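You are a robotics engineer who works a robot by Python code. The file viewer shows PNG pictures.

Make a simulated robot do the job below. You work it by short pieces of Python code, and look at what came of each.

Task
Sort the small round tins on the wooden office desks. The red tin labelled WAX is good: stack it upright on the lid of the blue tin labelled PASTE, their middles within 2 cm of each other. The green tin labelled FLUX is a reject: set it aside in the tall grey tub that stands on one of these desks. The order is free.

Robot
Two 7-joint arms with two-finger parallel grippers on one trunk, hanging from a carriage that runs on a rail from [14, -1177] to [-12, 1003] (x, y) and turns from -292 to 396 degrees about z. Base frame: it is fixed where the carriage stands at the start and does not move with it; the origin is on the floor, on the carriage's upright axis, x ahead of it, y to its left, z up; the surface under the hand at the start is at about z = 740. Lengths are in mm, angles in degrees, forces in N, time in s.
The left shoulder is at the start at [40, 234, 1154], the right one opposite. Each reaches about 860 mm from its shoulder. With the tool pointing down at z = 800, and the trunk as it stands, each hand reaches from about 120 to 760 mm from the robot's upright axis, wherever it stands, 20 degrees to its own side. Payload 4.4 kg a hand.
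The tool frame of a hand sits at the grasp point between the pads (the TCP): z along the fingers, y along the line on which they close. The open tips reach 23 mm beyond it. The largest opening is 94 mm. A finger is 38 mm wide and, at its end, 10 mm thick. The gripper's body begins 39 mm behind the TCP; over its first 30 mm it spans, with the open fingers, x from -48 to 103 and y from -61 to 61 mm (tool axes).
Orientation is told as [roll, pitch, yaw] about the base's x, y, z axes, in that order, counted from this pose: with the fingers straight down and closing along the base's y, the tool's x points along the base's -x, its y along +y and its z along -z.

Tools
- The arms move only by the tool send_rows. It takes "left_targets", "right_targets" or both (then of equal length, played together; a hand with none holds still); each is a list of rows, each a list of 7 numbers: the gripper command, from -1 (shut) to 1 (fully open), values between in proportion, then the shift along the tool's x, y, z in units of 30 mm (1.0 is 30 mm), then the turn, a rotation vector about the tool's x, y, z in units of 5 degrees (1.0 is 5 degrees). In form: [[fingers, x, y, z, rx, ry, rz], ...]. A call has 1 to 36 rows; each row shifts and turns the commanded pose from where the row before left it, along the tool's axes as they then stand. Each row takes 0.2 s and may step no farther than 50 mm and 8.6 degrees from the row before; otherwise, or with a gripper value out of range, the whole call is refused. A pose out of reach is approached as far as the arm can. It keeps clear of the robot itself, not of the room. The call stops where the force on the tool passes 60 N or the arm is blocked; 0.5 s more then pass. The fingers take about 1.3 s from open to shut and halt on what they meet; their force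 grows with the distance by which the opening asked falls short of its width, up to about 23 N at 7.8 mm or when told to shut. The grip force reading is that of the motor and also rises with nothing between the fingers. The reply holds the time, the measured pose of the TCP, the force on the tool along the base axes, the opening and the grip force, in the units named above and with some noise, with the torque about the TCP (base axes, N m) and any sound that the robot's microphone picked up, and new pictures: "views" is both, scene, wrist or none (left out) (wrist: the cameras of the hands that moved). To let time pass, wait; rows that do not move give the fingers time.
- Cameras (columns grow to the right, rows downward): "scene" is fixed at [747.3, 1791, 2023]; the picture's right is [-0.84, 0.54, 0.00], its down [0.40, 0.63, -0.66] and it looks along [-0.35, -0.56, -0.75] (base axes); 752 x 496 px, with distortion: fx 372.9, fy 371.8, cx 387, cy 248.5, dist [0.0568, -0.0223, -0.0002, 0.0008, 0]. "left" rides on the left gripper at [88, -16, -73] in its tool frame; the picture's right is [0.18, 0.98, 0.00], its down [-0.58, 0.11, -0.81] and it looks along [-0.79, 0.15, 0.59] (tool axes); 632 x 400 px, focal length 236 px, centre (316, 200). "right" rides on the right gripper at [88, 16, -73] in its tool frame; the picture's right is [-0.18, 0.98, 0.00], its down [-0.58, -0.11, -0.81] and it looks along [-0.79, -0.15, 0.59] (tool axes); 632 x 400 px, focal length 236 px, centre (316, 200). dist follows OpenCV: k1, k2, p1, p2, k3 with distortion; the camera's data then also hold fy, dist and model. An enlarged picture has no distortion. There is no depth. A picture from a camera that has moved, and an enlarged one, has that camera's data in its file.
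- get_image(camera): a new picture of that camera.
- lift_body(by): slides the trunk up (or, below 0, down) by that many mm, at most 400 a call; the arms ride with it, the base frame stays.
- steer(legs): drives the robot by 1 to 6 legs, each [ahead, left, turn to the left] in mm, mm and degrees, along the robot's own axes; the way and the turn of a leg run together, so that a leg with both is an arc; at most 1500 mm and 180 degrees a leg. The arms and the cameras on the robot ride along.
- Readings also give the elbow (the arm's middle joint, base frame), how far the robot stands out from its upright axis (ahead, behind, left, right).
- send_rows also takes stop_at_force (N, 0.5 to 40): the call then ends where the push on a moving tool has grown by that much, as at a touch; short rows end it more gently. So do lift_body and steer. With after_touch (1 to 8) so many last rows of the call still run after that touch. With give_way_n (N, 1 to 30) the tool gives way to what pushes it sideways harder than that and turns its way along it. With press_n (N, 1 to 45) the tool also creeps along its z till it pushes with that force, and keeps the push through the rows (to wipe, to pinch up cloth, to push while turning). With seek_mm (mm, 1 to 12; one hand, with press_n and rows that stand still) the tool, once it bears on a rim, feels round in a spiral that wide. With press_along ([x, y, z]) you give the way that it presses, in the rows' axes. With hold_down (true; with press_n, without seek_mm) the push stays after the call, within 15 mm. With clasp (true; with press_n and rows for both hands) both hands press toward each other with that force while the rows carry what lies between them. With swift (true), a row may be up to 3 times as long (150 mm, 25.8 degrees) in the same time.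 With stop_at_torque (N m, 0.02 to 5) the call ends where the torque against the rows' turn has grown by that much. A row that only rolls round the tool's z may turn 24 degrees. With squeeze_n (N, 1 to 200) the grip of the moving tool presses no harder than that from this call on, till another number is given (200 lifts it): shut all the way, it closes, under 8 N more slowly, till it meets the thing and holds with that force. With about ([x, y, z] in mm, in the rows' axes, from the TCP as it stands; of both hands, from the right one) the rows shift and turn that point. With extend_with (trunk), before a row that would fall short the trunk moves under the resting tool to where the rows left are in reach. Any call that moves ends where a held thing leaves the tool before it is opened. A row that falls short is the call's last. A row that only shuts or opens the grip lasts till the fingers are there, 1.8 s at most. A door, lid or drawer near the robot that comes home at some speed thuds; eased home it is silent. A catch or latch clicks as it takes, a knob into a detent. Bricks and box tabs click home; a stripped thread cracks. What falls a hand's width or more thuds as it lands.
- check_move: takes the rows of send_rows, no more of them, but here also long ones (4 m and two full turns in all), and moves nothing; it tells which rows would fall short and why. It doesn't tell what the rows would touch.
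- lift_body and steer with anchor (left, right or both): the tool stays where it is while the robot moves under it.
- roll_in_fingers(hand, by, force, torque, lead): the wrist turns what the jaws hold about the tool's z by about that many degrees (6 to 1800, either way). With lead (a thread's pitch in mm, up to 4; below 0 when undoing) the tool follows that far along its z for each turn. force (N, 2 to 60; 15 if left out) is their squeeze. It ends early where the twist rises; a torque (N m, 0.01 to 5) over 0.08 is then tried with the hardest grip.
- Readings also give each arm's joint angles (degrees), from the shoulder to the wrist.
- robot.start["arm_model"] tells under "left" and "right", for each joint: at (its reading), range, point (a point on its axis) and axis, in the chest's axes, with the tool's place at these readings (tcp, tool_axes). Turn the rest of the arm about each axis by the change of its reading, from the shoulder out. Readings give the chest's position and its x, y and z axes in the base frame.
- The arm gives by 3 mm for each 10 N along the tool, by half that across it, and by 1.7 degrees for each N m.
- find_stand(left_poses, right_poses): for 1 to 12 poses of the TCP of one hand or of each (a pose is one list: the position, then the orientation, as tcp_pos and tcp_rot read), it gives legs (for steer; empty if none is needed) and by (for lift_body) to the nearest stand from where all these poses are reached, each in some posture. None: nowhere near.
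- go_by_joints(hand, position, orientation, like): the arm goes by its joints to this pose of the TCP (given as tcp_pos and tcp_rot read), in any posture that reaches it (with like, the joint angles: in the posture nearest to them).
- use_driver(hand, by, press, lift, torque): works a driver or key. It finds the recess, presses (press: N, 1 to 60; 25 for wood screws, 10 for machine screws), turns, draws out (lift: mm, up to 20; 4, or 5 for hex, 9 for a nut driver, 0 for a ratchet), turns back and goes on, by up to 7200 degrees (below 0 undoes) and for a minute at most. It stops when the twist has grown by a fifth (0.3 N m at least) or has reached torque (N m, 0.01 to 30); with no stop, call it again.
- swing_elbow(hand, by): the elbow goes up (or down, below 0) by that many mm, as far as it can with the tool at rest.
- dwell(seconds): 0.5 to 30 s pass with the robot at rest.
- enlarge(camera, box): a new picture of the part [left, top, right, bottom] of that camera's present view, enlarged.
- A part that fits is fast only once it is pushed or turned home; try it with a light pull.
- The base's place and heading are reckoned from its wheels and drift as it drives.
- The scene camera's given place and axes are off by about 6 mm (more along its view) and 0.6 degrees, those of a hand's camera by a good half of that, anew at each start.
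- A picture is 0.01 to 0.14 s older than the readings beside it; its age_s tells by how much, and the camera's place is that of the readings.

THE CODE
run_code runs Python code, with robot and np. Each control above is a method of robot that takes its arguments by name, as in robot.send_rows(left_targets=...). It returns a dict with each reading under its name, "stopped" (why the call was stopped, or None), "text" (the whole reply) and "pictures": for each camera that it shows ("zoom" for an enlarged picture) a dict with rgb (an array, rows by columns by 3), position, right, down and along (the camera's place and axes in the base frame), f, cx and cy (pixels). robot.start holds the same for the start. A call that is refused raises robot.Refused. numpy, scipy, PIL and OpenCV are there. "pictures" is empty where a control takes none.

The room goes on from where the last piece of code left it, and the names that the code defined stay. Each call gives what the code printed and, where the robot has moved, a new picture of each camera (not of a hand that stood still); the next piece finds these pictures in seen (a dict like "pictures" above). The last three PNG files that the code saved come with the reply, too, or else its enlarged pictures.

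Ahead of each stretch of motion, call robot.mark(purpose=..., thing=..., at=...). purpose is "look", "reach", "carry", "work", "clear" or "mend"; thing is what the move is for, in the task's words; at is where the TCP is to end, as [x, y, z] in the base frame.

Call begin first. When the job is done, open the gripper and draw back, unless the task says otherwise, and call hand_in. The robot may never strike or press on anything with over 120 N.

Request:
begin()

```text
The code runs in /workdir/runs/start0.
t: 0.0
left_tcp_pos: [548.6, 57.6, 1230.4]
left_tcp_rot: [0.0, 0.1, 0.0]
left_ft_force: [-0.1, 0.3, 1.4]
left_ft_torque: [0.01, 0.0, 0.01]
left_grip_width: 94.1
left_gripper_force: 0.1
left_joint angles: [103.5, 16.1, -70.6, 76.7, 98.2, -115.2, 64.7]
left_elbow: [396.4, 310.7, 1248.5]
right_tcp_pos: [411.7, -346.9, 1282.1]
right_tcp_rot: [0.0, 0.0, 0.0]
right_ft_force: [0.1, -0.1, 0.1]
right_ft_torque: [-0.01, 0.02, 0.0]
right_grip_width: 94.2
right_gripper_force: 0.0
right_joint angles: [131.2, 60.5, -94.3, 103.5, 118.7, -115.2, 48.7]
right_elbow: [199.3, -546.7, 1293.0]
trunk travel left (down, up): [-291.0, 479.0]
robot x, y, heading: [-1.4, 2.0, 0.1]
stands out: [600.0, 94.0, 389.0, 617.0]
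chest position: [0.1, 0.4, 1154.5]
chest axes: [[1.0, 0.0, 0.0], [0.0, 1.0, 0.0], [0.0, 0.0, 1.0]]
at 0 s; pictures: scene, right, left
```

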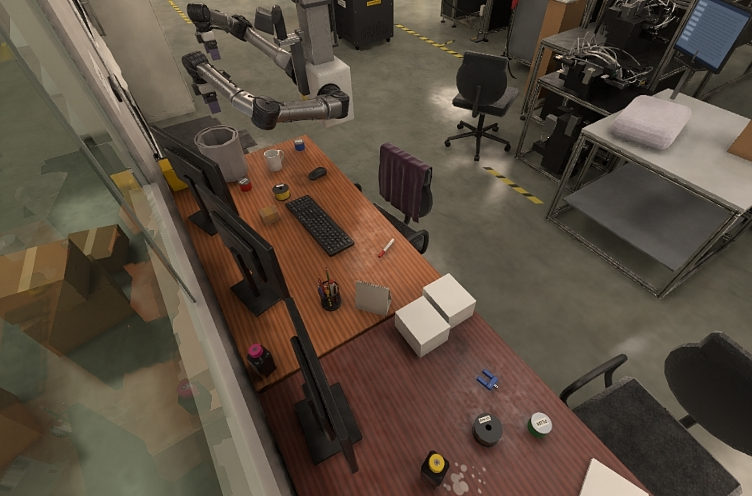

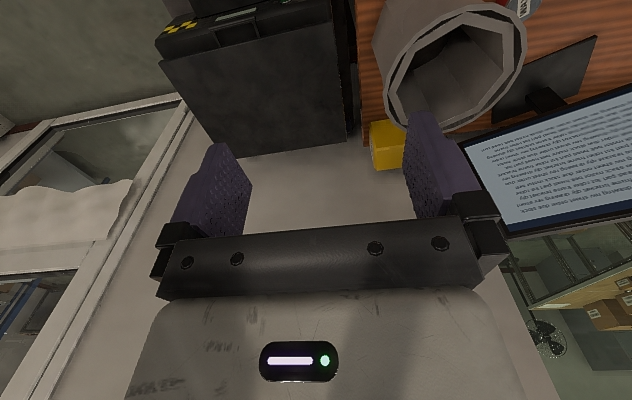

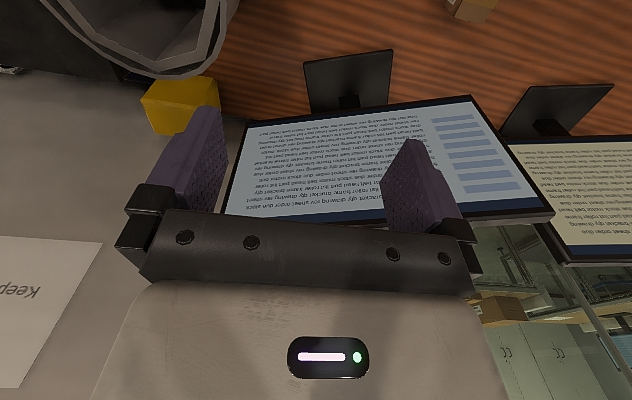

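```python
import cv2, json
from PIL import Image
print({k:v for k,v in robot.start.items() if k not in('pictures','text')})
for k,p in robot.start['pictures'].items():
    print(k,{a:b for a,b in p.items() if a!='rgb'})
Z={}
for n,b in dict(far=[190,110,340,210],green=[500,390,590,450],red=[215,160,290,210]).items():
    r=robot.enlarge(camera='scene',box=b)
    Z[n]=r['pictures']['zoom']
    print(n,{a:b for a,b in Z[n].items() if a!='rgb'},Z[n]['rgb'].shape)
    Image.fromarray(Z[n]['rgb']).save(n+'.png')
```

```text
{'stopped': None, 't': 0.0, 'left_tcp_pos': [548.6, 57.6, 1230.4], 'left_tcp_rot': [0.0, 0.1, 0.0], 'left_ft_force': [-0.1, 0.3, 1.4], 'left_ft_torque': [0.01, 0.0, 0.01], 'left_grip_width': 94.1, 'left_gripper_force': 0.1, 'left_joint angles': [103.5, 16.1, -70.6, 76.7, 98.2, -115.2, 64.7], 'left_elbow': [396.4, 310.7, 1248.5], 'right_tcp_pos': [411.7, -346.9, 1282.1], 'right_tcp_rot': [0.0, 0.0, 0.0], 'right_ft_force': [0.1, -0.1, 0.1], 'right_ft_torque': [-0.01, 0.02, 0.0], 'right_grip_width': 94.2, 'right_gripper_force': 0.0, 'right_joint angles': [131.2, 60.5, -94.3, 103.5, 118.7, -115.2, 48.7], 'right_elbow': [199.3, -546.7, 1293.0], 'trunk travel left (down, up)': [-291.0, 479.0], 'robot x, y, heading': [-1.4, 2.0, 0.1], 'stands out': [600.0, 94.0, 389.0, 617.0], 'chest position': [0.1, 0.4, 1154.5], 'chest axes': [[1.0, 0.0, 0.0], [0.0, 1.0, 0.0], [0.0, 0.0, 1.0]], 'arm_model': {'left': {'at': [103.47, 16.06, -70.58, 76.7, 98.23, -115.17, 64.72], 'range': [[-66.0, 170.0], [-23.0, 147.0], [-147.0, 147.0], [2.0, 144.0], [-164.0, 164.0], [-115.0, 115.0], [-172.0, 172.0]], 'point': [[40.0, 161.4, 0.0], [40.0, 234.3, 0.0], [145.0, 265.4, 25.2], [395.5, 309.6, 95.8], [462.9, 239.3, 144.2], [548.5, 58.1, 238.3], [548.5, 58.1, 183.3]], 'axis': [[0.0, -1.0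, 0.0], [-0.2329, 0.0, 0.9725], [-0.9346, -0.2766, -0.2238], [0.3091, -0.3194, -0.8958], [-0.3865, 0.8184, -0.4252], [-0.9043, -0.4269, 0.0001], [0.0001, 0.0, 1.0]], 'slides': [False, False, False, False, False, False, False], 'tcp': [548.5, 58.1, 76.3], 'tool_axes': [[-1.0, 0.0001, 0.0001], [0.0001, 1.0, 0.0], [-0.0001, 0.0, -1.0]]}, 'right': {'at': [131.2, 60.53, -94.32, 103.54, 118.74, -115.17, 48.73], 'range': [[-66.0, 170.0], [-23.0, 147.0], [-147.0, 147.0], [2.0, 144.0], [-164.0, 164.0], [-115.0, 115.0], [-172.0, 172.0]], 'point': [[40.0, -161.4, 0.0], [40.0, -234.4, 0.0], [81.6, -332.2, 36.4], [200.6, -545.1, 137.5], [279.1, -497.0, 195.4], [411.2, -346.3, 289.4], [411.2, -346.4, 234.4]], 'axis': [[0.0, -1.0, 0.0], [0.6587, 0.0, -0.7524], [0.3702, -0.8706, 0.324], [-0.6075, 0.037, 0.7935], [0.5966, 0.6808, 0.425], [0.752, -0.6592, 0.0004], [0.0001, -0.0005, -1.0]], 'slides': [False, False, False, False, False, False, False], 'tcp': [411.2, -346.4, 127.4], 'tool_axes': [[-1.0, -0.0006, -0.0001], [-0.0006, 1.0, -0.0005], [0.0001, -0.0005, -1.0]]}}}
scene {'position': array([ 747.3, 1791. , 2023. ]), 'right': array([-0.8436,  0.5369,  0.    ]), 'down': array([ 0.4037,  0.6344, -0.6593]), 'along': array([-0.354 , -0.5562, -0.7519]), 'f': 372.9, 'cx': 387.0, 'cy': 248.5, 'fy': 371.8, 'dist': array([ 0.0568, -0.0223, -0.0002,  0.0008,  0.    ]), 'model': 'radial', 'age_s': 0.037}
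right {'position': array([ 325.3, -330.5, 1354.2]), 'right': array([ 1.824e-01,  9.832e-01, -7.000e-04]), 'down': array([ 0.5829, -0.1077,  0.8054]), 'along': array([ 0.7918, -0.1474, -0.5927]), 'f': 236.0, 'cx': 316.0, 'cy': 200.0, 'age_s': 0.022}
left {'position': array([ 461.5,   42.4, 1303.3]), 'right': array([-1.835e-01,  9.830e-01, -4.000e-04]), 'down': array([0.5804, 0.1087, 0.807 ]), 'along': array([ 0.7934,  0.1479, -0.5905]), 'f': 236.0, 'cx': 316.0, 'cy': 200.0, 'age_s': 0.029}
far {'position': array([ 747.3, 1791. , 2023. ]), 'right': array([-0.8436,  0.5369,  0.    ]), 'down': array([ 0.4037,  0.6344, -0.6593]), 'along': array([-0.354 , -0.5562, -0.7519]), 'f': 1858.7, 'cx': 976.8, 'cy': 686.7, 'age_s': 0.037} (497, 752, 3)
green {'position': array([ 747.3, 1791. , 2023. ]), 'right': array([-0.8436,  0.5369,  0.    ]), 'down': array([ 0.4037,  0.6344, -0.6593]), 'along': array([-0.354 , -0.5562, -0.7519]), 'f': 3118.6, 'cx': -918.8, 'cy': -1163.1, 'age_s': 0.037} (497, 752, 3)
red {'position': array([ 747.3, 1791. , 2023. ]), 'right': array([-0.8436,  0.5369,  0.    ]), 'down': array([ 0.4037,  0.6344, -0.6593]), 'along': array([-0.354 , -0.5562, -0.7519]), 'f': 3711.4, 'cx': 1703.2, 'cy': 877.4, 'age_s': 0.037} (497, 752, 3)
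at 0 s; pictures: far.png, green.png, red.png
```

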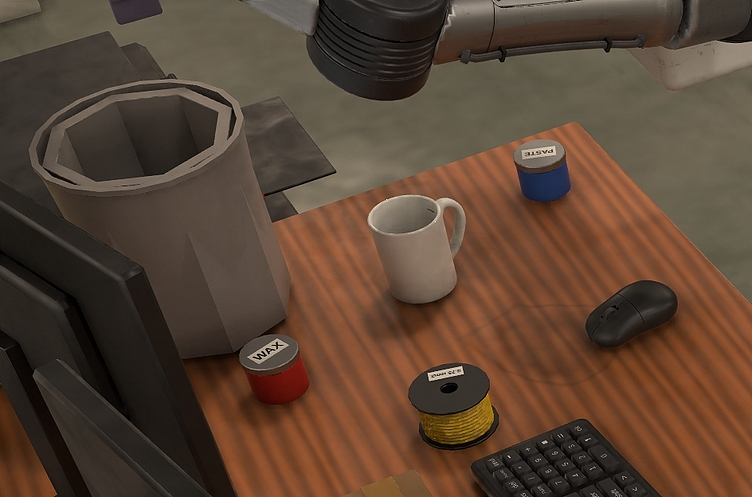

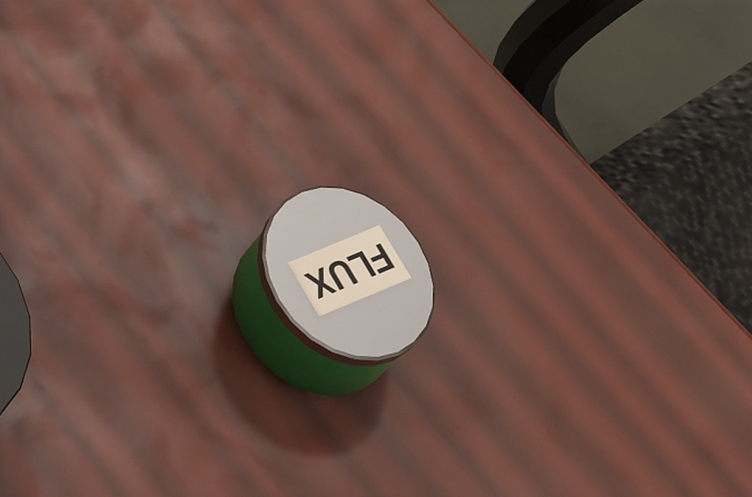

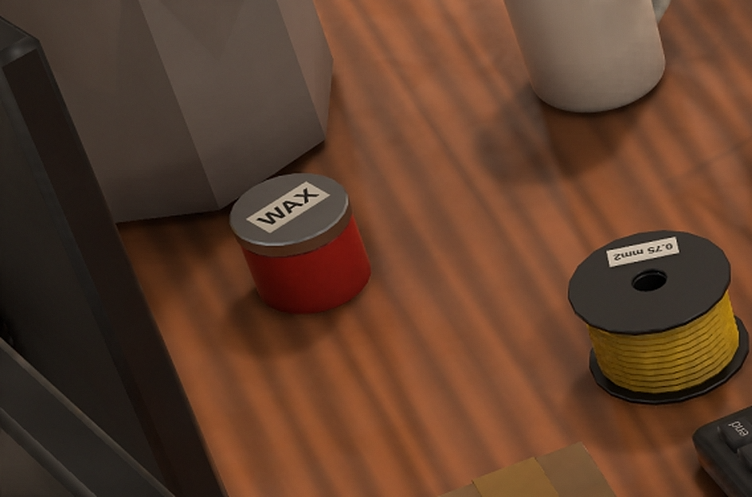

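```python
def ray(p,u,v):
    if 'dist' in p:
        K=np.array([[p['f'],0,p['cx']],[0,p['fy'],p['cy']],[0,0,1]])
        x,y=cv2.undistortPoints(np.array([[[u,v]]],float),K,np.array(p['dist']))[0,0]
    else:
        x,y=(u-p['cx'])/p['f'],(v-p['cy'])/p['f']
    d=np.array(p['along'])+x*np.array(p['right'])+y*np.array(p['down'])
    return np.array(p['position'],float),d/np.linalg.norm(d)
def onz(p,u,v,z):
    o,d=ray(p,u,v); return o+d*(z-o[2])/d[2]
def proj(p,X):
    X=np.atleast_2d(X)-np.array(p['position'])
    c=X@np.array([p['right'],p['down'],p['along']]).T
    if 'dist' in p:
        K=np.array([[p['f'],0,p['cx']],[0,p['fy'],p['cy']],[0,0,1]])
        return cv2.projectPoints(c,np.zeros(3),np.zeros(3),K,np.array(p['dist']))[0][:,0]
    return np.c_[p['cx']+p['f']*c[:,0]/c[:,2],p['cy']+p['f']*c[:,1]/c[:,2]]
def tri(*obs):
    A=np.zeros((3,3));b=np.zeros(3);rs=[]
    for p,u,v in obs:
        o,d=ray(p,u,v);M=np.eye(3)-np.outer(d,d);A+=M;b+=M@o;rs.append((o,M))
    X=np.linalg.solve(A,b)
    return X,[float(np.linalg.norm(M@(X-o))) for o,M in rs]
np.set_printoptions(precision=1,suppress=True)
S=robot.start['pictures']
for z in (740,760,780,790):
    print(z,'red',onz(Z['red'],290,210,z),'blue',onz(Z['far'],539,153,z),'green',onz(Z['green'],349,272,z))
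print('bottoms',onz(Z['red'],313,311,740),onz(Z['far'],548,201,740),onz(Z['green'],290,385,740))
for n,c,b in [('blue','scene',[280,130,320,160]),('rtin','right',[440,0,600,100]),('tub','scene',[170,110,290,200])]:
    r=robot.enlarge(camera=c,box=b)
    Z[n]=r['pictures']['zoom']
    Image.fromarray(Z[n]['rgb']).save(n+'.png')
```

```text
740 red [533.8  19.  740. ] blue [ 128.8 -181.2  740. ] green [ 125.8 1735.1  740. ]
760 red [537.2  46.7 760. ] blue [ 138.4 -150.5  760. ] green [ 135.5 1735.9  760. ]
780 red [540.5  74.3 780. ] blue [ 148.1 -119.8  780. ] green [ 145.2 1736.8  780. ]
790 red [542.2  88.1 790. ] blue [ 152.9 -104.4  790. ] green [ 150.  1737.3  790. ]
bottoms [551.1 108.4 740. ] [161.  -81.3 740. ] [ 175.9 1751.6  740. ]
at 0 s; pictures: blue.png, rtin.png, tub.png
```

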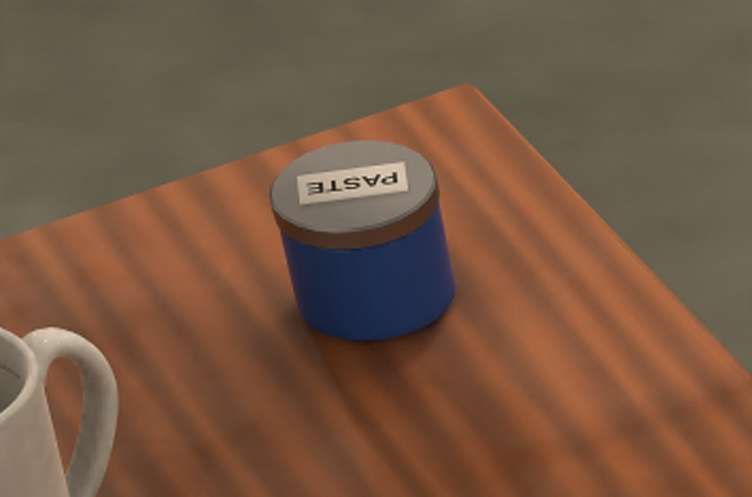

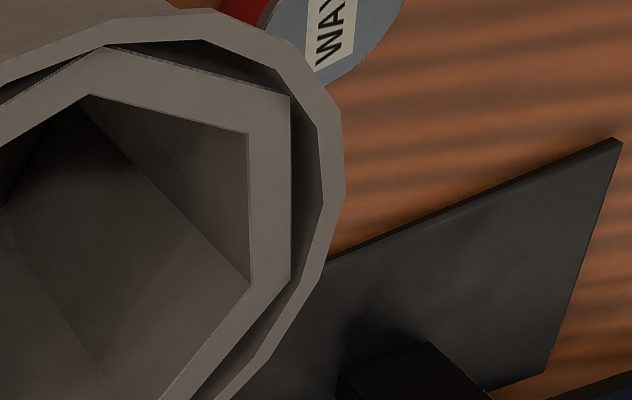

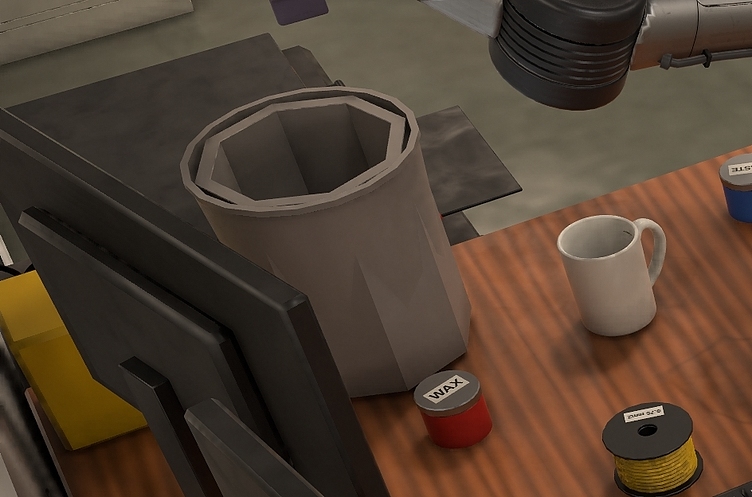

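```python
from scipy.optimize import least_squares
print('W',tri((Z['red'],271,217),(Z['rtin'],329,49)))
print('A',tri((Z['red'],290,206),(Z['rtin'],331,22)))
def fitcirc(obs,x0,fixz=None):
    def f(x):
        z=x[2] if fixz is None else fixz
        r=[]
        for p,pts in obs:
            for u,v in pts:
                X=onz(p,u,v,z); r.append(np.hypot(X[0]-x[0],X[1]-x[1])-x[3])
        return r
    s=least_squares(f,x0); return s.x,np.std(s.fun)
tubobs=[(Z['tub'],[(181,168),(190,142),(222,115),(267,95),(318,86),(365,88),(400,101),(419,123),(417,151),(392,180),(345,203),(290,215),(240,215),(198,198)]),
(S['right'],[(383,97),(391,63),(411,35),(437,16),(467,5),(494,3),(515,11),(526,30),(526,56),(515,81),(494,106),(464,125)]),
(S['left'],[(89,38),(123,66),(161,80),(196,76),(218,56),(227,22)])]
print(fitcirc(tubobs,[550,-80,1000,100]))
print(fitcirc(tubobs[:2],[550,-80,1000,100]))
redlid=[(230,220),(240,195),(268,178),(300,173),(330,179),(349,200),(341,222),(315,239),(280,246),(250,241)]
bluelid=[(271,191),(285,163),(320,145),(360,140),(405,149),(433,170),(436,190),(415,215),(375,230),(330,232),(290,219)]
greenlid=[(263,245),(275,211),(300,191),(330,186),(375,200),(412,232),(434,280),(428,325),(400,353),(370,359),(325,346),(285,311)]
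for z in (780,785,790,795):
    print(z,fitcirc([(Z['red'],redlid)],[540,80,z,25],z),fitcirc([(Z['blue'],bluelid)],[150,-110,z,25],z),fitcirc([(Z['green'],greenlid)],[150,1737,z,25],z))
sc=S['scene']
print('desk corner',onz(Z['blue'],468,85,740),onz(sc,441,277,740),onz(sc,650,494,740))
print('mug',onz(Z['far'],421,283,740),onz(Z['far'],404,215,840))
print('spool',onz(Z['red'],650,280,790))
print('monitor top corner',tri((Z['tub'],300,299),(S['left'],553,215)))
Image.fromarray(sc['rgb']).resize((1504,992),Image.LANCZOS).save('s.png')
r=robot.enlarge(camera='scene',box=[140,0,400,170]);Z['rob']=r['pictures']['zoom'];Image.fromarray(Z['rob']['rgb']).save('rob.png')
```

```text
W (array([553.2,  52.5, 766. ]), [5.013016772072363, 5.0130167720722])
A (array([541.5,  48.2, 765.4]), [4.93088413393671, 4.930884133936667])
(array([ 571. , -138.5,  938.1,  110.8]), np.float64(7.677216016350332))
(array([ 570.1, -134.4,  938.5,  110.6]), np.float64(4.910241631596152))
780 (array([540.5,  73.4, 780. ,  30.8]), np.float64(0.7434301897600688)) (array([ 148.4, -118.9,  780. ,   30.7]), np.float64(0.961213244084697)) (array([  145. ,  1736.5, -1130.1,    31.1]), np.float64(0.18498849761124286))
785 (array([541.3,  80.3, 788.7,  30.7]), np.float64(0.740439722266006)) (array([ 150.8, -111.2,  784.4,   30.6]), np.float64(0.9573467383514422)) (array([ 147.4, 1736.7,  785. ,   31. ]), np.float64(0.18424437654913986))
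790 (array([542.2,  87.2, 805. ,  30.6]), np.float64(0.7374492548901154)) (array([ 153.2, -103.5,  789.2,   30.4]), np.float64(0.9534802329455312)) (array([ 149.8, 1736.9,  789.1,   30.9]), np.float64(0.18350025652188692))
795 (array([543. ,  94.1, 798.8,  30.5]), np.float64(0.734458787514358)) (array([155.6, -95.8, 795. ,  30.3]), np.float64(0.949613727567357)) (array([ 152.3, 1737.1,  780.1,   30.7]), np.float64(0.18275613455712036))
desk corner [  62.9 -221.3  740. ] [  35.7 1103.3  740. ] [  13.4 2026.4  740. ]
mug [348.  -10.2 740. ] [349.7   4.8 840. ]
spool [404.4 243.2 790. ]
monitor top corner (array([ 658.5,  400.1, 1133. ]), [5.17128745986616, 5.17128745986614])
at 0 s; pictures: s.png, rob.png
```

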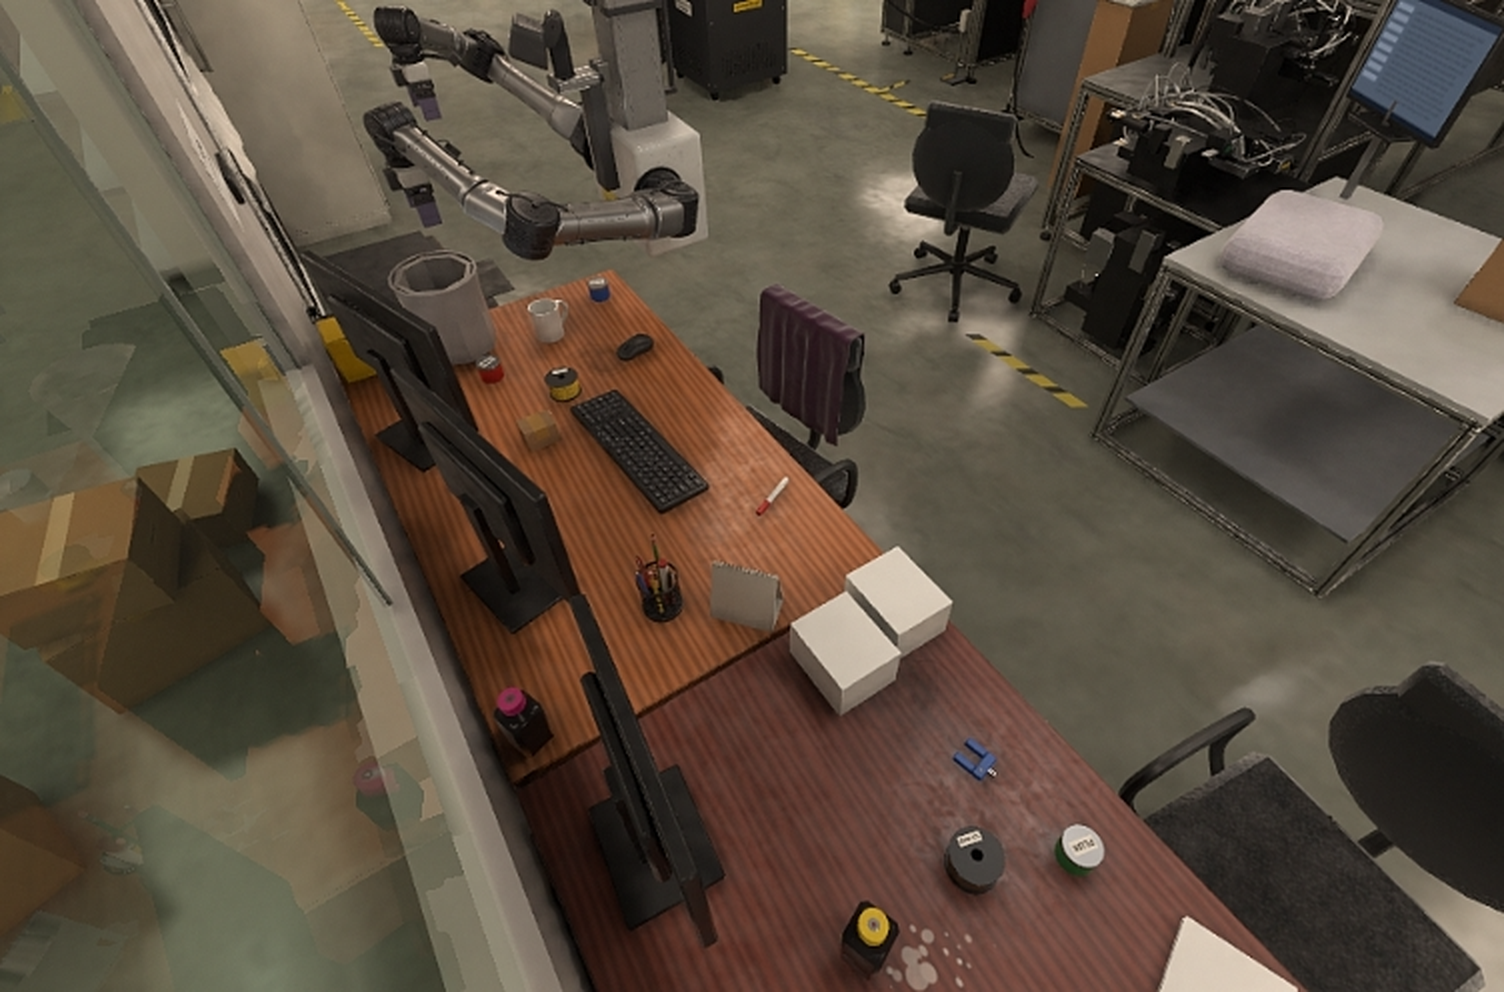

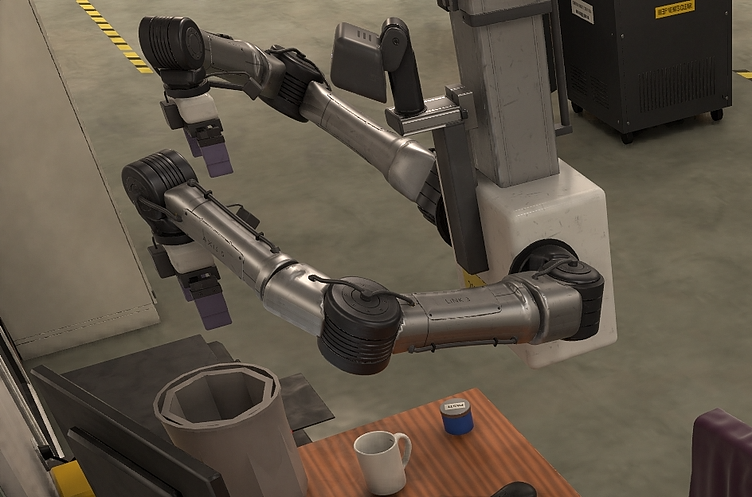

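```python
def zoom(n,c,b):
    r=robot.enlarge(camera=c,box=b)
    Z[n]=r['pictures']['zoom']
    Image.fromarray(Z[n]['rgb']).save(n+'.png')
zoom('hands','scene',[160,45,265,115])
zoom('rtub','right',[350,0,570,140])
zoom('ltub','left',[60,0,280,140])
```

```text
at 0 s; pictures: hands.png, rtub.png, ltub.png
```

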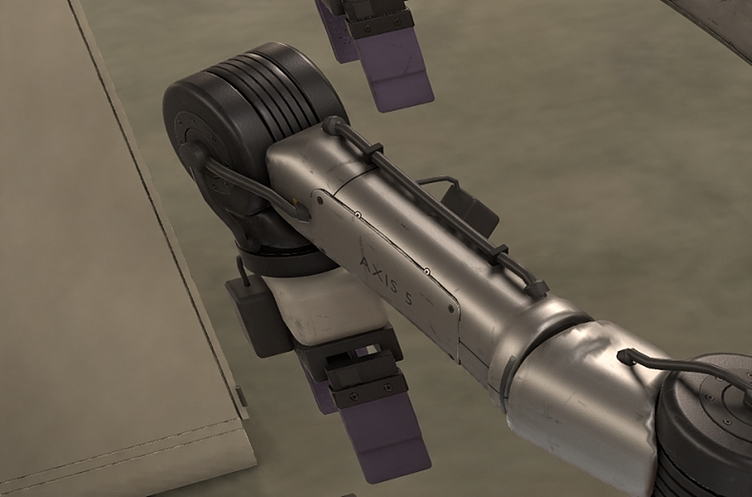

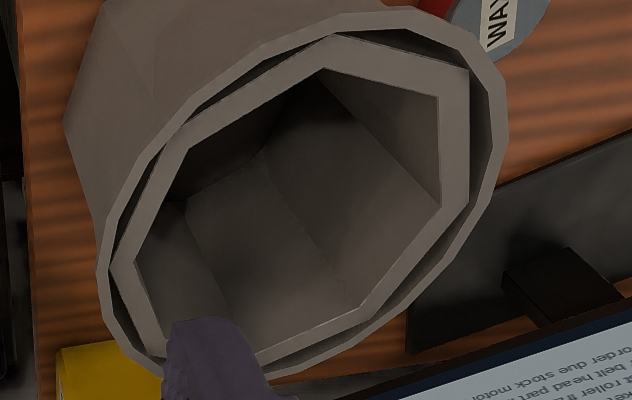

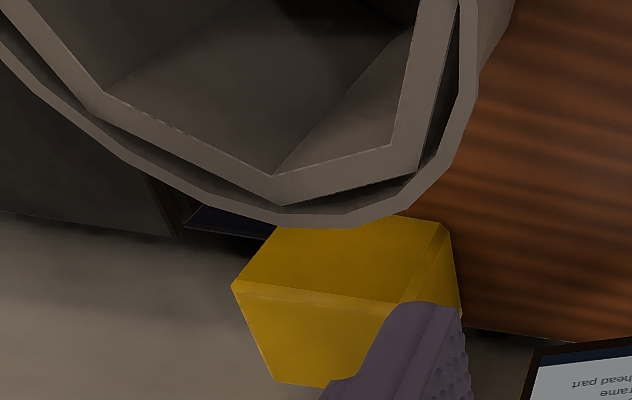

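```python
zoom('stub','scene',[188,118,248,158])
zoom('rh','scene',[170,15,240,62])
zoom('lh','scene',[170,68,240,115])
```

```text
at 0 s; pictures: stub.png, rh.png, lh.png
```

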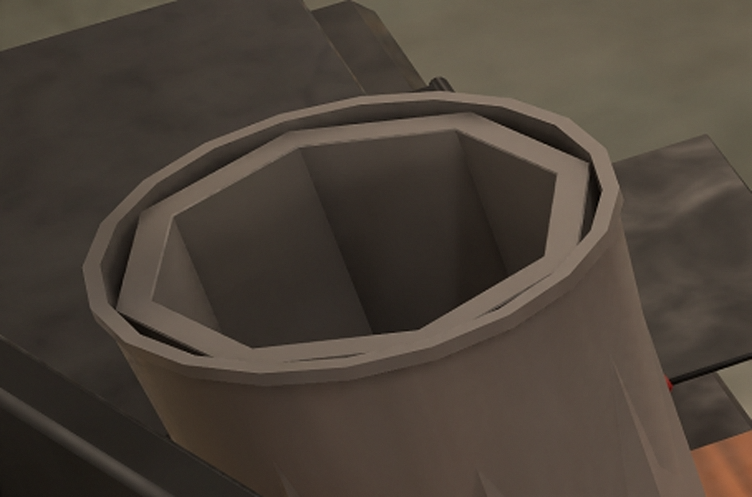

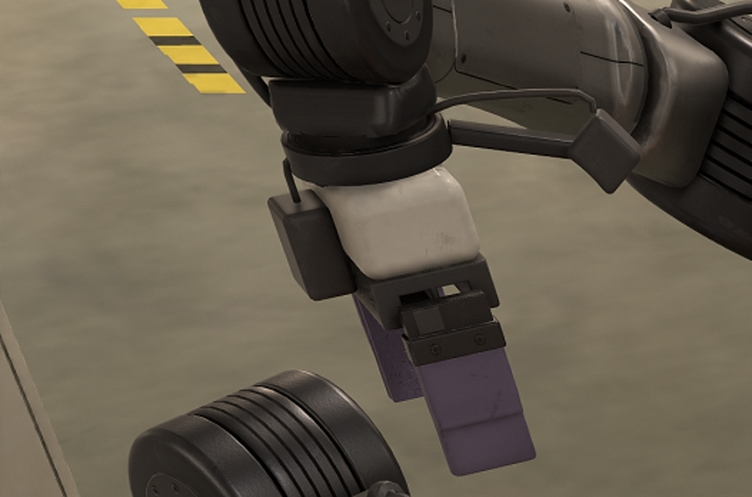

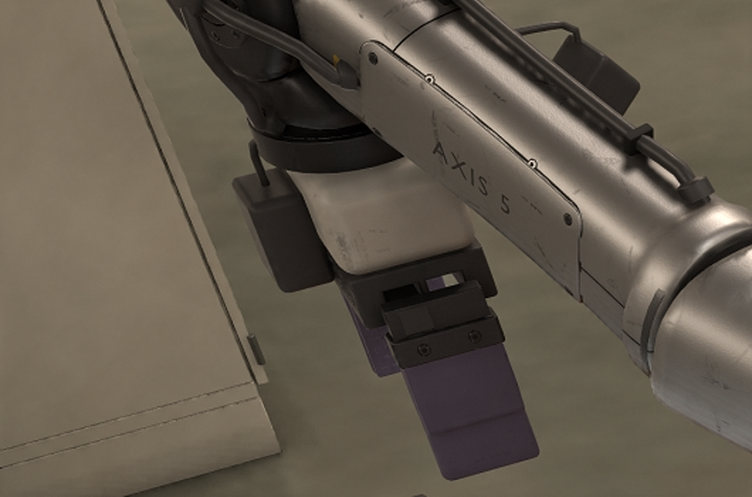

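```python
from scipy.spatial.transform import Rotation as Rot
octo={'rtub':[(323,68),(438,96),(441,207),(361,307),(134,262),(189,149)],'ltub':[(104,91),(275,176),(391,145)],
'stub':[(174,216),(300,147),(456,129),(556,174),(545,260),(420,329),(250,348),(152,300)]}
for k,v in octo.items():
    P=np.array([onz(Z[k],*q,938) for q in v]); print(k); print(np.c_[P,np.degrees(np.arctan2(P[:,1]+138,P[:,0]-571))])
print('finger proj lh',proj(Z['lh'],[[548.6,57.6+54,1207.4]]),'seen',(492,468))
print('finger proj rh',proj(Z['rh'],[[411.7,-346.9+54,1259.1]]),'seen',(494,467))
def corr(p,c):
    # c: rotvec (deg) and shift (mm) in camera axes
    A=np.array([p['right'],p['down'],p['along']]).T
    B=A@Rot.from_rotvec(np.radians(c[:3])).as_matrix()
    q=dict(p);q['right'],q['down'],q['along']=B.T;q['position']=np.array(p['position'])+A@c[3:]
    return q
```

```text
rtub
[[ 489.  -141.3  938.  -177.7]
 [ 513.5  -77.3  938.   133.4]
 [ 577.   -50.1  938.    86.1]
 [ 639.7  -73.9  938.    43. ]
 [ 578.9 -228.2  938.   -85. ]
 [ 516.3 -203.6  938.  -129.9]]
ltub
[[ 634.3 -223.1  938.   -53.3]
 [ 660.  -158.1  938.   -12.7]
 [ 633.9  -96.9  938.    33.2]]
stub
[[ 626.9 -186.7  938.   -41. ]
 [ 567.2 -212.   938.   -92.9]
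 [ 506.5 -190.3  938.  -141. ]
 [ 481.1 -132.2  938.   176.3]
 [ 505.3  -70.   938.   134. ]
 [ 564.   -47.6  938.    94.4]
 [ 626.5  -71.2  938.    50.3]
 [ 651.1 -127.9  938.     7.2]]
finger proj lh [[477.2 402.2]] seen (492, 468)
finger proj rh [[479.9 395.6]] seen (494, 467)
at 0 s; pictures: none, as the robot has not moved
```

```python
octk={'rtub':[180,135,90,45,-90,-135],'ltub':[-45,0,45],'stub':[-45,-90,-135,180,135,90,45,0]}
camof={'rtub':2,'ltub':1,'stub':0}
def res(x):
    C=x[:18].reshape(3,6); cx,cy,cz,R,ph=x[18:23]; r=[]
    r+=list(C[0]/[.45,.45,.45,4,4,8])+list(C[1]/[.3,.3,.3,2.5,2.5,4])+list(C[2]/[.3,.3,.3,2.5,2.5,4])
    def add(p,ci,uv,X,s):
        o,d=ray(corr(p,C[ci]),*uv); e=X-o; r.extend((e-d*(e@d))/s)
    for k in octo:
        for uv,a in zip(octo[k],octk[k]):
            a=np.radians(a+ph); add(Z[k],camof[k],uv,np.array([cx+R*np.cos(a),cy+R*np.sin(a),cz]),1.)
    add(Z['lh'],0,(492,468),np.array([548.6,57.6+55,1207.4]),2.)
    add(Z['rh'],0,(494,467),np.array([411.7,-346.9+55,1259.1]),2.)
    P=x[23:].reshape(-1,3)
    add(Z['red'],0,(271,217),P[0],1);add(Z['rtin'],2,(329,49),P[0],1)
    add(Z['red'],0,(290,206),P[1],1);add(Z['rtin'],2,(331,22),P[1],1)
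    add(Z['tub'],0,(303,297),P[2],4);add(S['left'],1,(555,215),P[2],4)
    add(S['right'],2,(597,36),P[3],3);add(S['left'],1,(393,49),P[3],3)
    add(Z['rtub'],2,(408,353),P[4],30);add(S['left'],1,(312,113),P[4],30)
    add(S['right'],2,(457,142),P[5],4);add(S['left'],1,(246,120),P[5],4)
    return np.array(r)
x0=np.r_[np.zeros(18),571,-138,938,88,0,553,52,770,541,48,770,658,400,1133,660,330,750,800,100,750,700,0,850]
s=least_squares(res,x0);x=s.x
np.set_printoptions(precision=2,suppress=True)
C=x[:18].reshape(3,6);print(C,x[18:23],x[23:].reshape(-1,3),s.cost,sep='\n')
print(s.fun)
cs=lambda p:corr(p,C[0])
for z in (770,780,790):
    print(z,fitcirc([(cs(Z['red']),redlid)],[540,80,z,25],z)[0],fitcirc([(cs(Z['blue']),bluelid)],[150,-110,z,25],z)[0],fitcirc([(cs(Z['green']),greenlid)],[150,1737,z,25],z)[0])
```

```text
[[ 0.52 -0.29  0.46  0.47 -1.89  0.72]
 [ 0.08  0.04 -0.07  0.53 -0.13 -2.42]
 [ 0.18 -0.12  0.07 -0.56  0.03 -3.74]]
[ 561.93 -148.91  959.66   85.02    0.7 ]
[[ 546.12   38.4   787.78]
 [ 534.54   34.21  787.41]
 [ 648.48  381.72 1144.96]
 [ 637.06  240.4   755.31]
 [ 820.63   95.94  766.42]
 [ 783.23  -47.33  873.33]]
8.110058995052286
[ 1.15 -0.64  1.03  0.12 -0.47  0.09  0.27  0.12 -0.25  0.21 -0.05 -0.61
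  0.62 -0.4   0.23 -0.22  0.01 -0.93 -0.42  0.56  0.09  0.22  0.12  0.17
 -0.23  0.2  -0.    0.7  -0.96 -0.06  0.38 -0.32  0.16 -0.46  0.24 -0.14
  0.26  0.03  0.1   0.1  -0.79  0.49 -0.38  0.77 -0.47  0.11 -0.09  0.17
  0.33 -0.13  0.2   0.55  0.13 -0.37  0.02  0.19 -0.35 -0.03 -0.55  0.97
  0.55  0.18 -0.41 -1.46  0.42 -0.57 -0.23 -0.01  0.05 -0.51 -0.04  0.2
 -0.33 -0.08  0.37  0.21 -0.06  0.05 -0.21  0.06 -0.05  0.29 -0.08  0.06
 -0.29  0.08 -0.06  0.05 -0.02  0.02 -0.05  0.02 -0.02  0.3  -0.1   0.06
 -0.3   0.1  -0.06 -0.22  0.07 -0.14  0.22 -0.07  0.14  0.08 -0.02  0.06
 -0.08  0.02 -0.06]
770 [532.41  12.15 773.69  31.95] [ 128.94 -186.11  769.62   31.83] [ 142.23 1720.63  813.45   31.35]
780 [534.11  26.32 780.44  31.69] [ 133.86 -170.35  755.04   31.58] [ 147.05 1721.19  809.     31.1 ]
790 [535.82  40.5  790.44  31.44] [ 138.78 -154.59  888.93   31.33] [ 151.86 1721.74  894.66   30.85]
at 0 s; pictures: none, as the robot has not moved
```

```python
from scipy.spatial.transform import Slerp
from scipy.interpolate import PchipInterpolator
R0=np.diag([-1.,1,-1])
def RM(rpy): return Rot.from_euler('xyz',rpy,degrees=True).as_matrix()@R0
def RPY(R): return Rot.from_matrix(R@R0).as_euler('xyz',degrees=True)
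last=robot.start
def pose(h,r=None):
    r=r or last
    return np.array(r[h+'_tcp_pos'],float),RM(r[h+'_tcp_rot'])
def torows(P,Rs,g):
    rows=[]
    for i in range(1,len(P)):
        d=Rs[i-1].T@(P[i]-P[i-1])/30
        w=np.degrees(Rot.from_matrix(Rs[i-1].T@Rs[i]).as_rotvec())/5
        rows.append([float(g)]+[float(a) for a in d]+[float(a) for a in w])
    return rows
def path(p0,Rs0,wps,step=32,astep=6,ease=True):
    # smooth path through waypoints [(pos,rpy or R)]
    P=[np.array(p0,float)]+[np.array(w[0],float) for w in wps]
    Rs=[Rs0]+[RM(w[1]) if np.ndim(w[1])==1 else w[1] for w in wps]
    t=[0]
    for i in range(1,len(P)):
        a=np.degrees(Rot.from_matrix(Rs[i-1].T@Rs[i]).magnitude())
        t.append(t[-1]+max(np.linalg.norm(P[i]-P[i-1])/step,a/astep,1e-3))
    fp=PchipInterpolator(t,np.array(P));fr=Slerp(t,Rot.from_matrix(np.array(Rs)))
    n=max(1,int(np.ceil(t[-1]+(1 if ease else 0))))
    w=np.ones(n)
    if ease and n>=3: w[0]=w[-1]=.5
    u=np.clip(np.r_[0,np.cumsum(w)]/w.sum()*t[-1],0,t[-1])
    return fp(u),fr(u).as_matrix()
def show(r,hs=('left',)):
    global last
    last=r
    print('t',r['t'],'stopped',r['stopped'],r['robot x, y, heading'],r['chest position'])
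    for h in hs:
        print(h,*[f"{k[len(h)+1:]}={v}" for k,v in r.items() if k.startswith(h+'_')])
    for k in r:
        if 'sound' in k or 'heard' in k: print(k,r[k])
def go(h,wps,g,step=32,astep=6,ease=True,extra=[],**kw):
    P,Rs=path(*pose(h),wps,step,astep,ease)
    r=robot.send_rows(**{h+'_targets':torows(P,Rs,g)+extra},**kw);show(r,(h,));return r
def chk(h,wps,g=1):
    p,R=pose(h)
    P=[p]+[np.array(w[0],float) for w in wps];Rs=[R]+[RM(w[1]) if np.ndim(w[1])==1 else w[1] for w in wps]
    return robot.check_move(**{h+'_targets':torows(P,Rs,g)})['text']
for pit,y1,y2 in [(-20,-45,-90),(-20,-60,-90),(-20,-60,-120),(-15,-90,-90),(0,-45,-45)]:
    print(pit,y1,y2,chk('left',[([510,70,1050],[0,pit/2,y1/2]),([515,60,900],[0,pit,y1]),([535,38,770],[0,pit,y1]),([510,50,920],[0,pit,y1]),([330,-50,930],[0,pit,(y1+y2)/2]),([138,-158,900],[0,pit,y2]),([138,-158,818],[0,pit,y2])]))
```

```text
-20 -45 -90 left hand would fall short: row 6 (row 6: the arm would meet the robot's body; short by 4.0 mm and 0.0 degrees; another posture of the arm reaches the last pose; with extend_with the robot looks for a place from which the rows are in reach)
-20 -60 -90 left hand would fall short: row 6 (row 6: the arm would meet the robot's body; short by 4.0 mm and 0.0 degrees; another posture of the arm reaches the last pose; with extend_with the robot looks for a place from which the rows are in reach)
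-20 -60 -120 every row is in reach
-15 -90 -90 left hand would fall short: row 6 (row 6: the arm would meet the robot's body; short by 6.0 mm and 0.0 degrees; another posture of the arm reaches the last pose; with extend_with the robot looks for a place from which the rows are in reach)
0 -45 -45 left hand would fall short: row 6, 7 (row 6: the arm would meet the robot's body; short by 62.0 mm and 0.0 degrees; another posture of the arm reaches the last pose; with extend_with the robot looks for a place from which the rows are in reach)
at 0 s; pictures: scene
```

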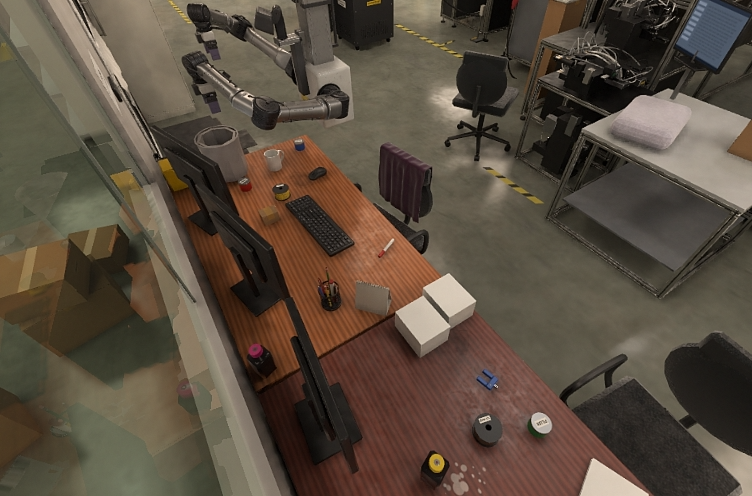

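```python
robot.mark(purpose='reach',thing='red tin labelled WAX',at=[535,38,772])
r=go('left',[([505,90,1030],[0,-16,-48]),([514.5,73.5,883],[0,-20,-60])],1,step=36)
```

```text
t 3.4 stopped None [-1.4, 2.0, 0.1] [0.4, 0.5, 1153.8]
left tcp_pos=[514.7, 73.3, 883.5] tcp_rot=[0.2, -19.9, -60.1] ft_force=[-0.2, 0.3, -0.7] ft_torque=[-0.02, 0.0, 0.03] grip_width=94.1 gripper_force=0.1 joint angles=[74.4, 34.3, -88.9, 105.5, 71.0, -66.7, 12.7] elbow=[356.7, 418.9, 1066.6]
at 3 s; pictures: scene, left
```

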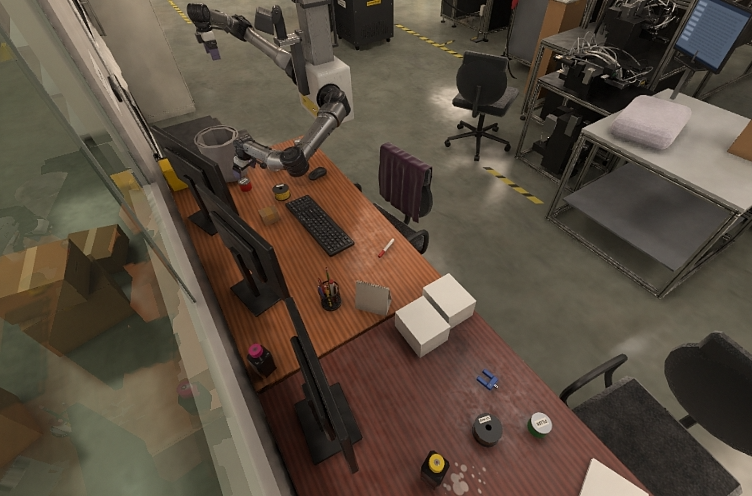

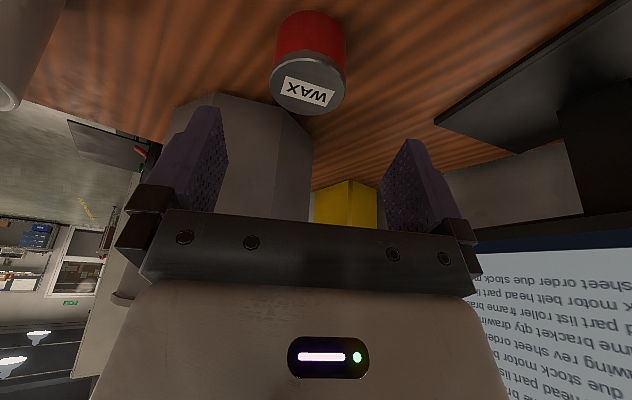

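```python
L1=seen['left']
zoom('lred','left',[205,0,411,130])
zoom('s1','scene',[210,135,300,195])
print(proj(Z['lred'],[[535.5,38,788]]))
```

```text
[[332.03 271.54]]
at 3 s; pictures: lred.png, s1.png
```

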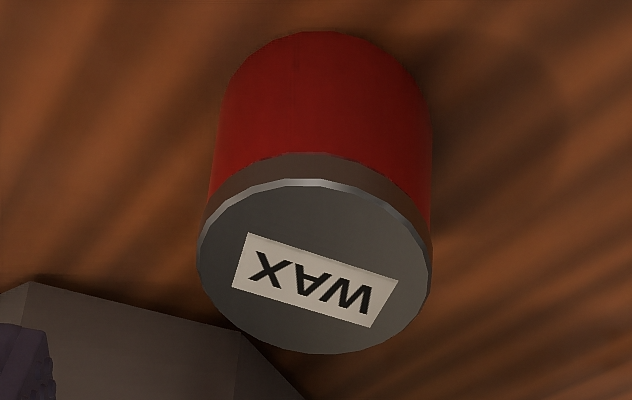

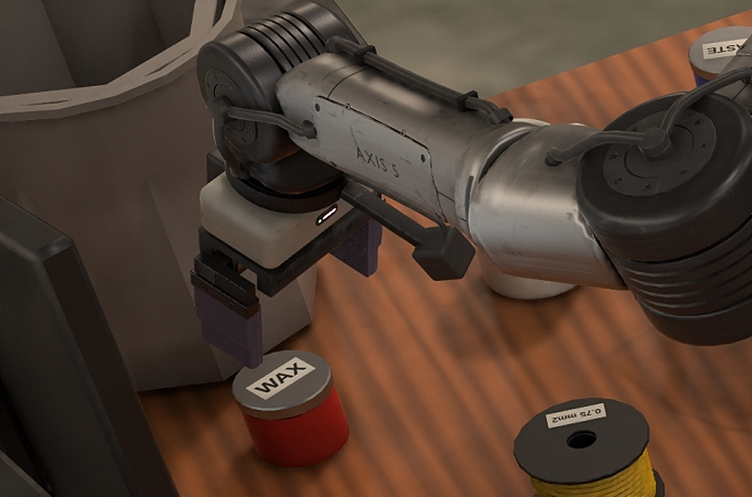

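```python
cl=lambda p:corr(p,C[1]*np.array([1,1,1,0,0,0]))
labL=[(398,281),(370,327),(231,286),(248,233)]
labS=[(266,401),(246,388),(295,357),(316,368)]
Q=[tri((cl(Z['lred']),*a),(cs(Z['s1']),*b)) for a,b in zip(labL,labS)]
for q in Q: print(q)
m=np.mean([q[0] for q in Q],0);print(m)
lid=[(196,258),(203,225),(222,202),(250,186),(285,179),(322,180),(358,188),(392,208),(418,236),(431,271),(422,305),(397,336),(355,352),(305,353),(255,339),(212,303)]
for z in (m[2],785,790):
    c=fitcirc([(cl(Z['lred']),lid)],[540,40,z,30],z);print(z,c)
foot=[(222,103),(233,73),(260,47),(295,33),(330,31),(365,40),(400,63),(422,95)]
for z in (735,740,745): print(z,fitcirc([(cl(Z['lred']),foot)],[540,40,z,30],z))
```

```text
(array([550.75,  46.28, 784.69]), [1.288318935349168, 1.2883189353492974])
(array([557.24,  28.48, 785.77]), [0.7746225095713656, 0.7746225095711012])
(array([520.28,  14.39, 785.61]), [0.6693827720029871, 0.669382772003091])
(array([512.98,  33.82, 786.47]), [1.017577459950095, 1.0175774599501377])
[535.31  30.74 785.63]
785.6324972632814 (array([535.17,  30.46, 830.02,  30.54]), np.float64(0.3030198567901235))
785 (array([535.58,  29.86, 785.  ,  30.69]), np.float64(0.30442634971163884))
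790 (array([532.33,  34.59, 812.22,  29.57]), np.float64(0.293307783029606))
735 (array([537.05,  27.89, 735.  ,  29.79]), np.float64(0.09930987368858413))
740 (array([534.63,  31.41, 740.03,  28.99]), np.float64(0.09665310874212105))
745 (array([532.21,  34.92, 757.54,  28.19]), np.float64(0.09399634379584242))
at 3 s; pictures: none, as the robot has not moved
```

```python
robot.mark(purpose='reach',thing='red tin labelled WAX',at=[535.2,30.5,774])
r=go('left',[([526.5,45.5,822],[0,-20,-60]),([535.2,30.5,774],[0,-20,-60])],1,step=20)
if not r['stopped'] and np.linalg.norm(r['left_ft_force'])<4:
    r=robot.send_rows(left_targets=[[-1,0,0,0,0,0,0]]);show(r)
print(r['text'])
```

```text
t 5.2 stopped None [-1.4, 2.0, 0.1] [0.3, 0.3, 1154.2]
left tcp_pos=[534.9, 30.9, 773.4] tcp_rot=[0.1, -19.8, -59.9] ft_force=[-0.9, -0.9, -0.9] ft_torque=[-0.04, 0.02, -0.01] grip_width=94.1 gripper_force=0.0 joint angles=[65.8, 24.3, -92.8, 89.4, 64.2, -57.8, 9.6] elbow=[361.2, 359.9, 1010.7]
t 6.7 stopped None [-1.4, 2.0, 0.1] [0.3, 0.2, 1154.2]
left tcp_pos=[535.4, 31.4, 773.6] tcp_rot=[-0.2, -20.1, -59.9] ft_force=[0.4, -0.3, 0.2] mean force=[0.13, -0.2, 0.29] ft_torque=[-0.03, 0.02, -0.01] grip_width=60.6 gripper_force=22.6 joint angles=[65.7, 24.4, -92.6, 89.3, 64.6, -57.6, 9.2] elbow=[364.3, 361.7, 1007.4]
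t: 6.7
left_tcp_pos: [535.4, 31.4, 773.6]
left_tcp_rot: [-0.2, -20.1, -59.9]
left_ft_force: [0.4, -0.3, 0.2]
left_mean force: [0.13, -0.2, 0.29]
left_ft_torque: [-0.03, 0.02, -0.01]
left_grip_width: 60.6
left_gripper_force: 22.6
left_joint angles: [65.7, 24.4, -92.6, 89.3, 64.6, -57.6, 9.2]
left_elbow: [364.3, 361.7, 1007.4]
right_tcp_pos: [411.7, -346.9, 1282.1]
right_tcp_rot: [0.0, 0.0, 0.0]
right_ft_force: [0.5, 0.1, 0.4]
right_mean force: [-0.06, -0.15, 0.3]
right_ft_torque: [-0.01, -0.01, -0.02]
right_grip_width: 94.2
right_gripper_force: 0.0
right_joint angles: [131.2, 60.5, -94.3, 103.5, 118.7, -115.2, 48.7]
right_elbow: [199.3, -546.7, 1293.0]
left joints allow a turn about the tool's z of: [190.0, -210.0]
trunk travel left (down, up): [-291.0, 479.0]
robot x, y, heading: [-1.4, 2.0, 0.1]
stands out: [583.0, 94.0, 429.0, 617.0]
chest position: [0.3, 0.2, 1154.2]
chest axes: [[1.0, 0.0, 0.0], [0.0, 1.0, 0.0], [0.0, 0.0, 1.0]]
at 7 s; pictures: scene, left
```

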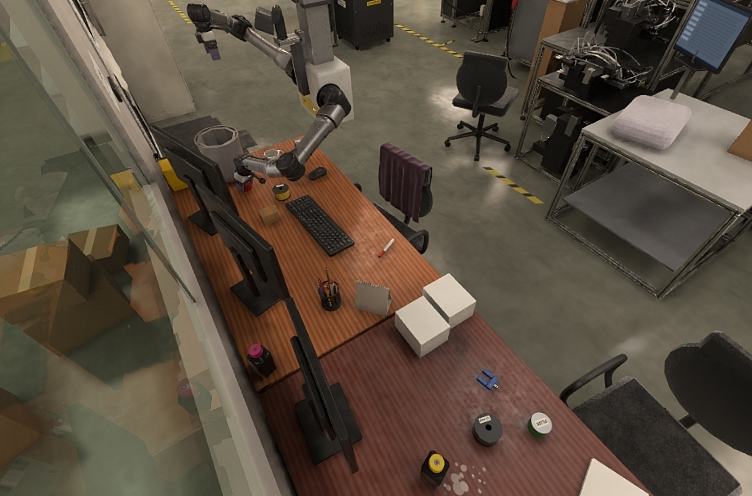

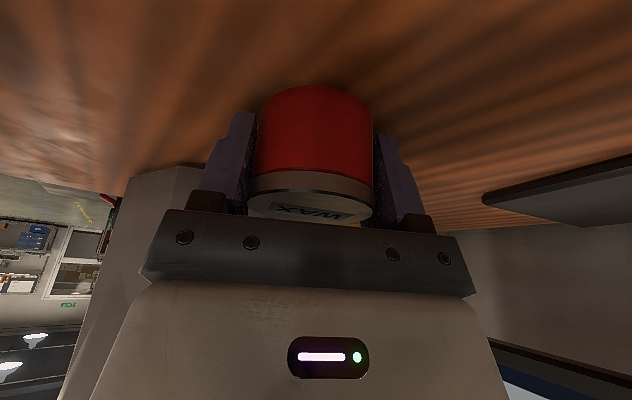

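```python
G_red=pose('left'); Lg=seen['left']
b=onz(cs(Z['far']),421,283,739);print('mug',b,[onz(cs(Z['far']),404,215,z) for z in (825,835,845)])
robot.mark(purpose='carry',thing='red tin labelled WAX',at=[137,-166,821])
r=robot.lift_body(by=140);show(r)
wps=[([330,-20,920],[0,-20,-85]),([153,-119,912],[0,-20,-110])]
t=chk('left',wps+[([137,-166,820],[0,-20,-110])],-1);print(t)
if 'every row' in t and not r['stopped'] and r['left_grip_width']>55:
    r=go('left',wps,-1,step=34)
```

```text
mug [337.86 -59.83 739.  ] [array([333.93, -67.58, 825.  ]), array([337.36, -52.08, 835.  ]), array([340.8 , -36.59, 845.  ])]
t 9.0 stopped None [-1.4, 2.0, 0.1] [0.8, 0.8, 1292.5]
left tcp_pos=[535.8, 31.4, 913.7] tcp_rot=[-0.2, -20.1, -59.9] ft_force=[-0.8, -0.1, -1.3] ft_torque=[-0.04, -0.02, -0.01] grip_width=60.6 gripper_force=22.7 joint angles=[65.9, 24.5, -92.9, 89.3, 64.7, -57.5, 9.3] elbow=[362.4, 362.6, 1150.4]
every row is in reach
t 12.3 stopped None [-1.4, 2.0, 0.1] [-0.6, -0.6, 1295.8]
left tcp_pos=[151.5, -117.6, 909.9] tcp_rot=[0.1, -19.9, -110.1] ft_force=[0.0, -0.2, -1.7] ft_torque=[0.03, 0.0, 0.0] grip_width=60.5 gripper_force=23.2 joint angles=[54.7, 1.2, -110.6, 121.0, 43.9, -73.2, 16.2] elbow=[339.9, 211.9, 1070.0]
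at 12 s; pictures: scene, right, left
```

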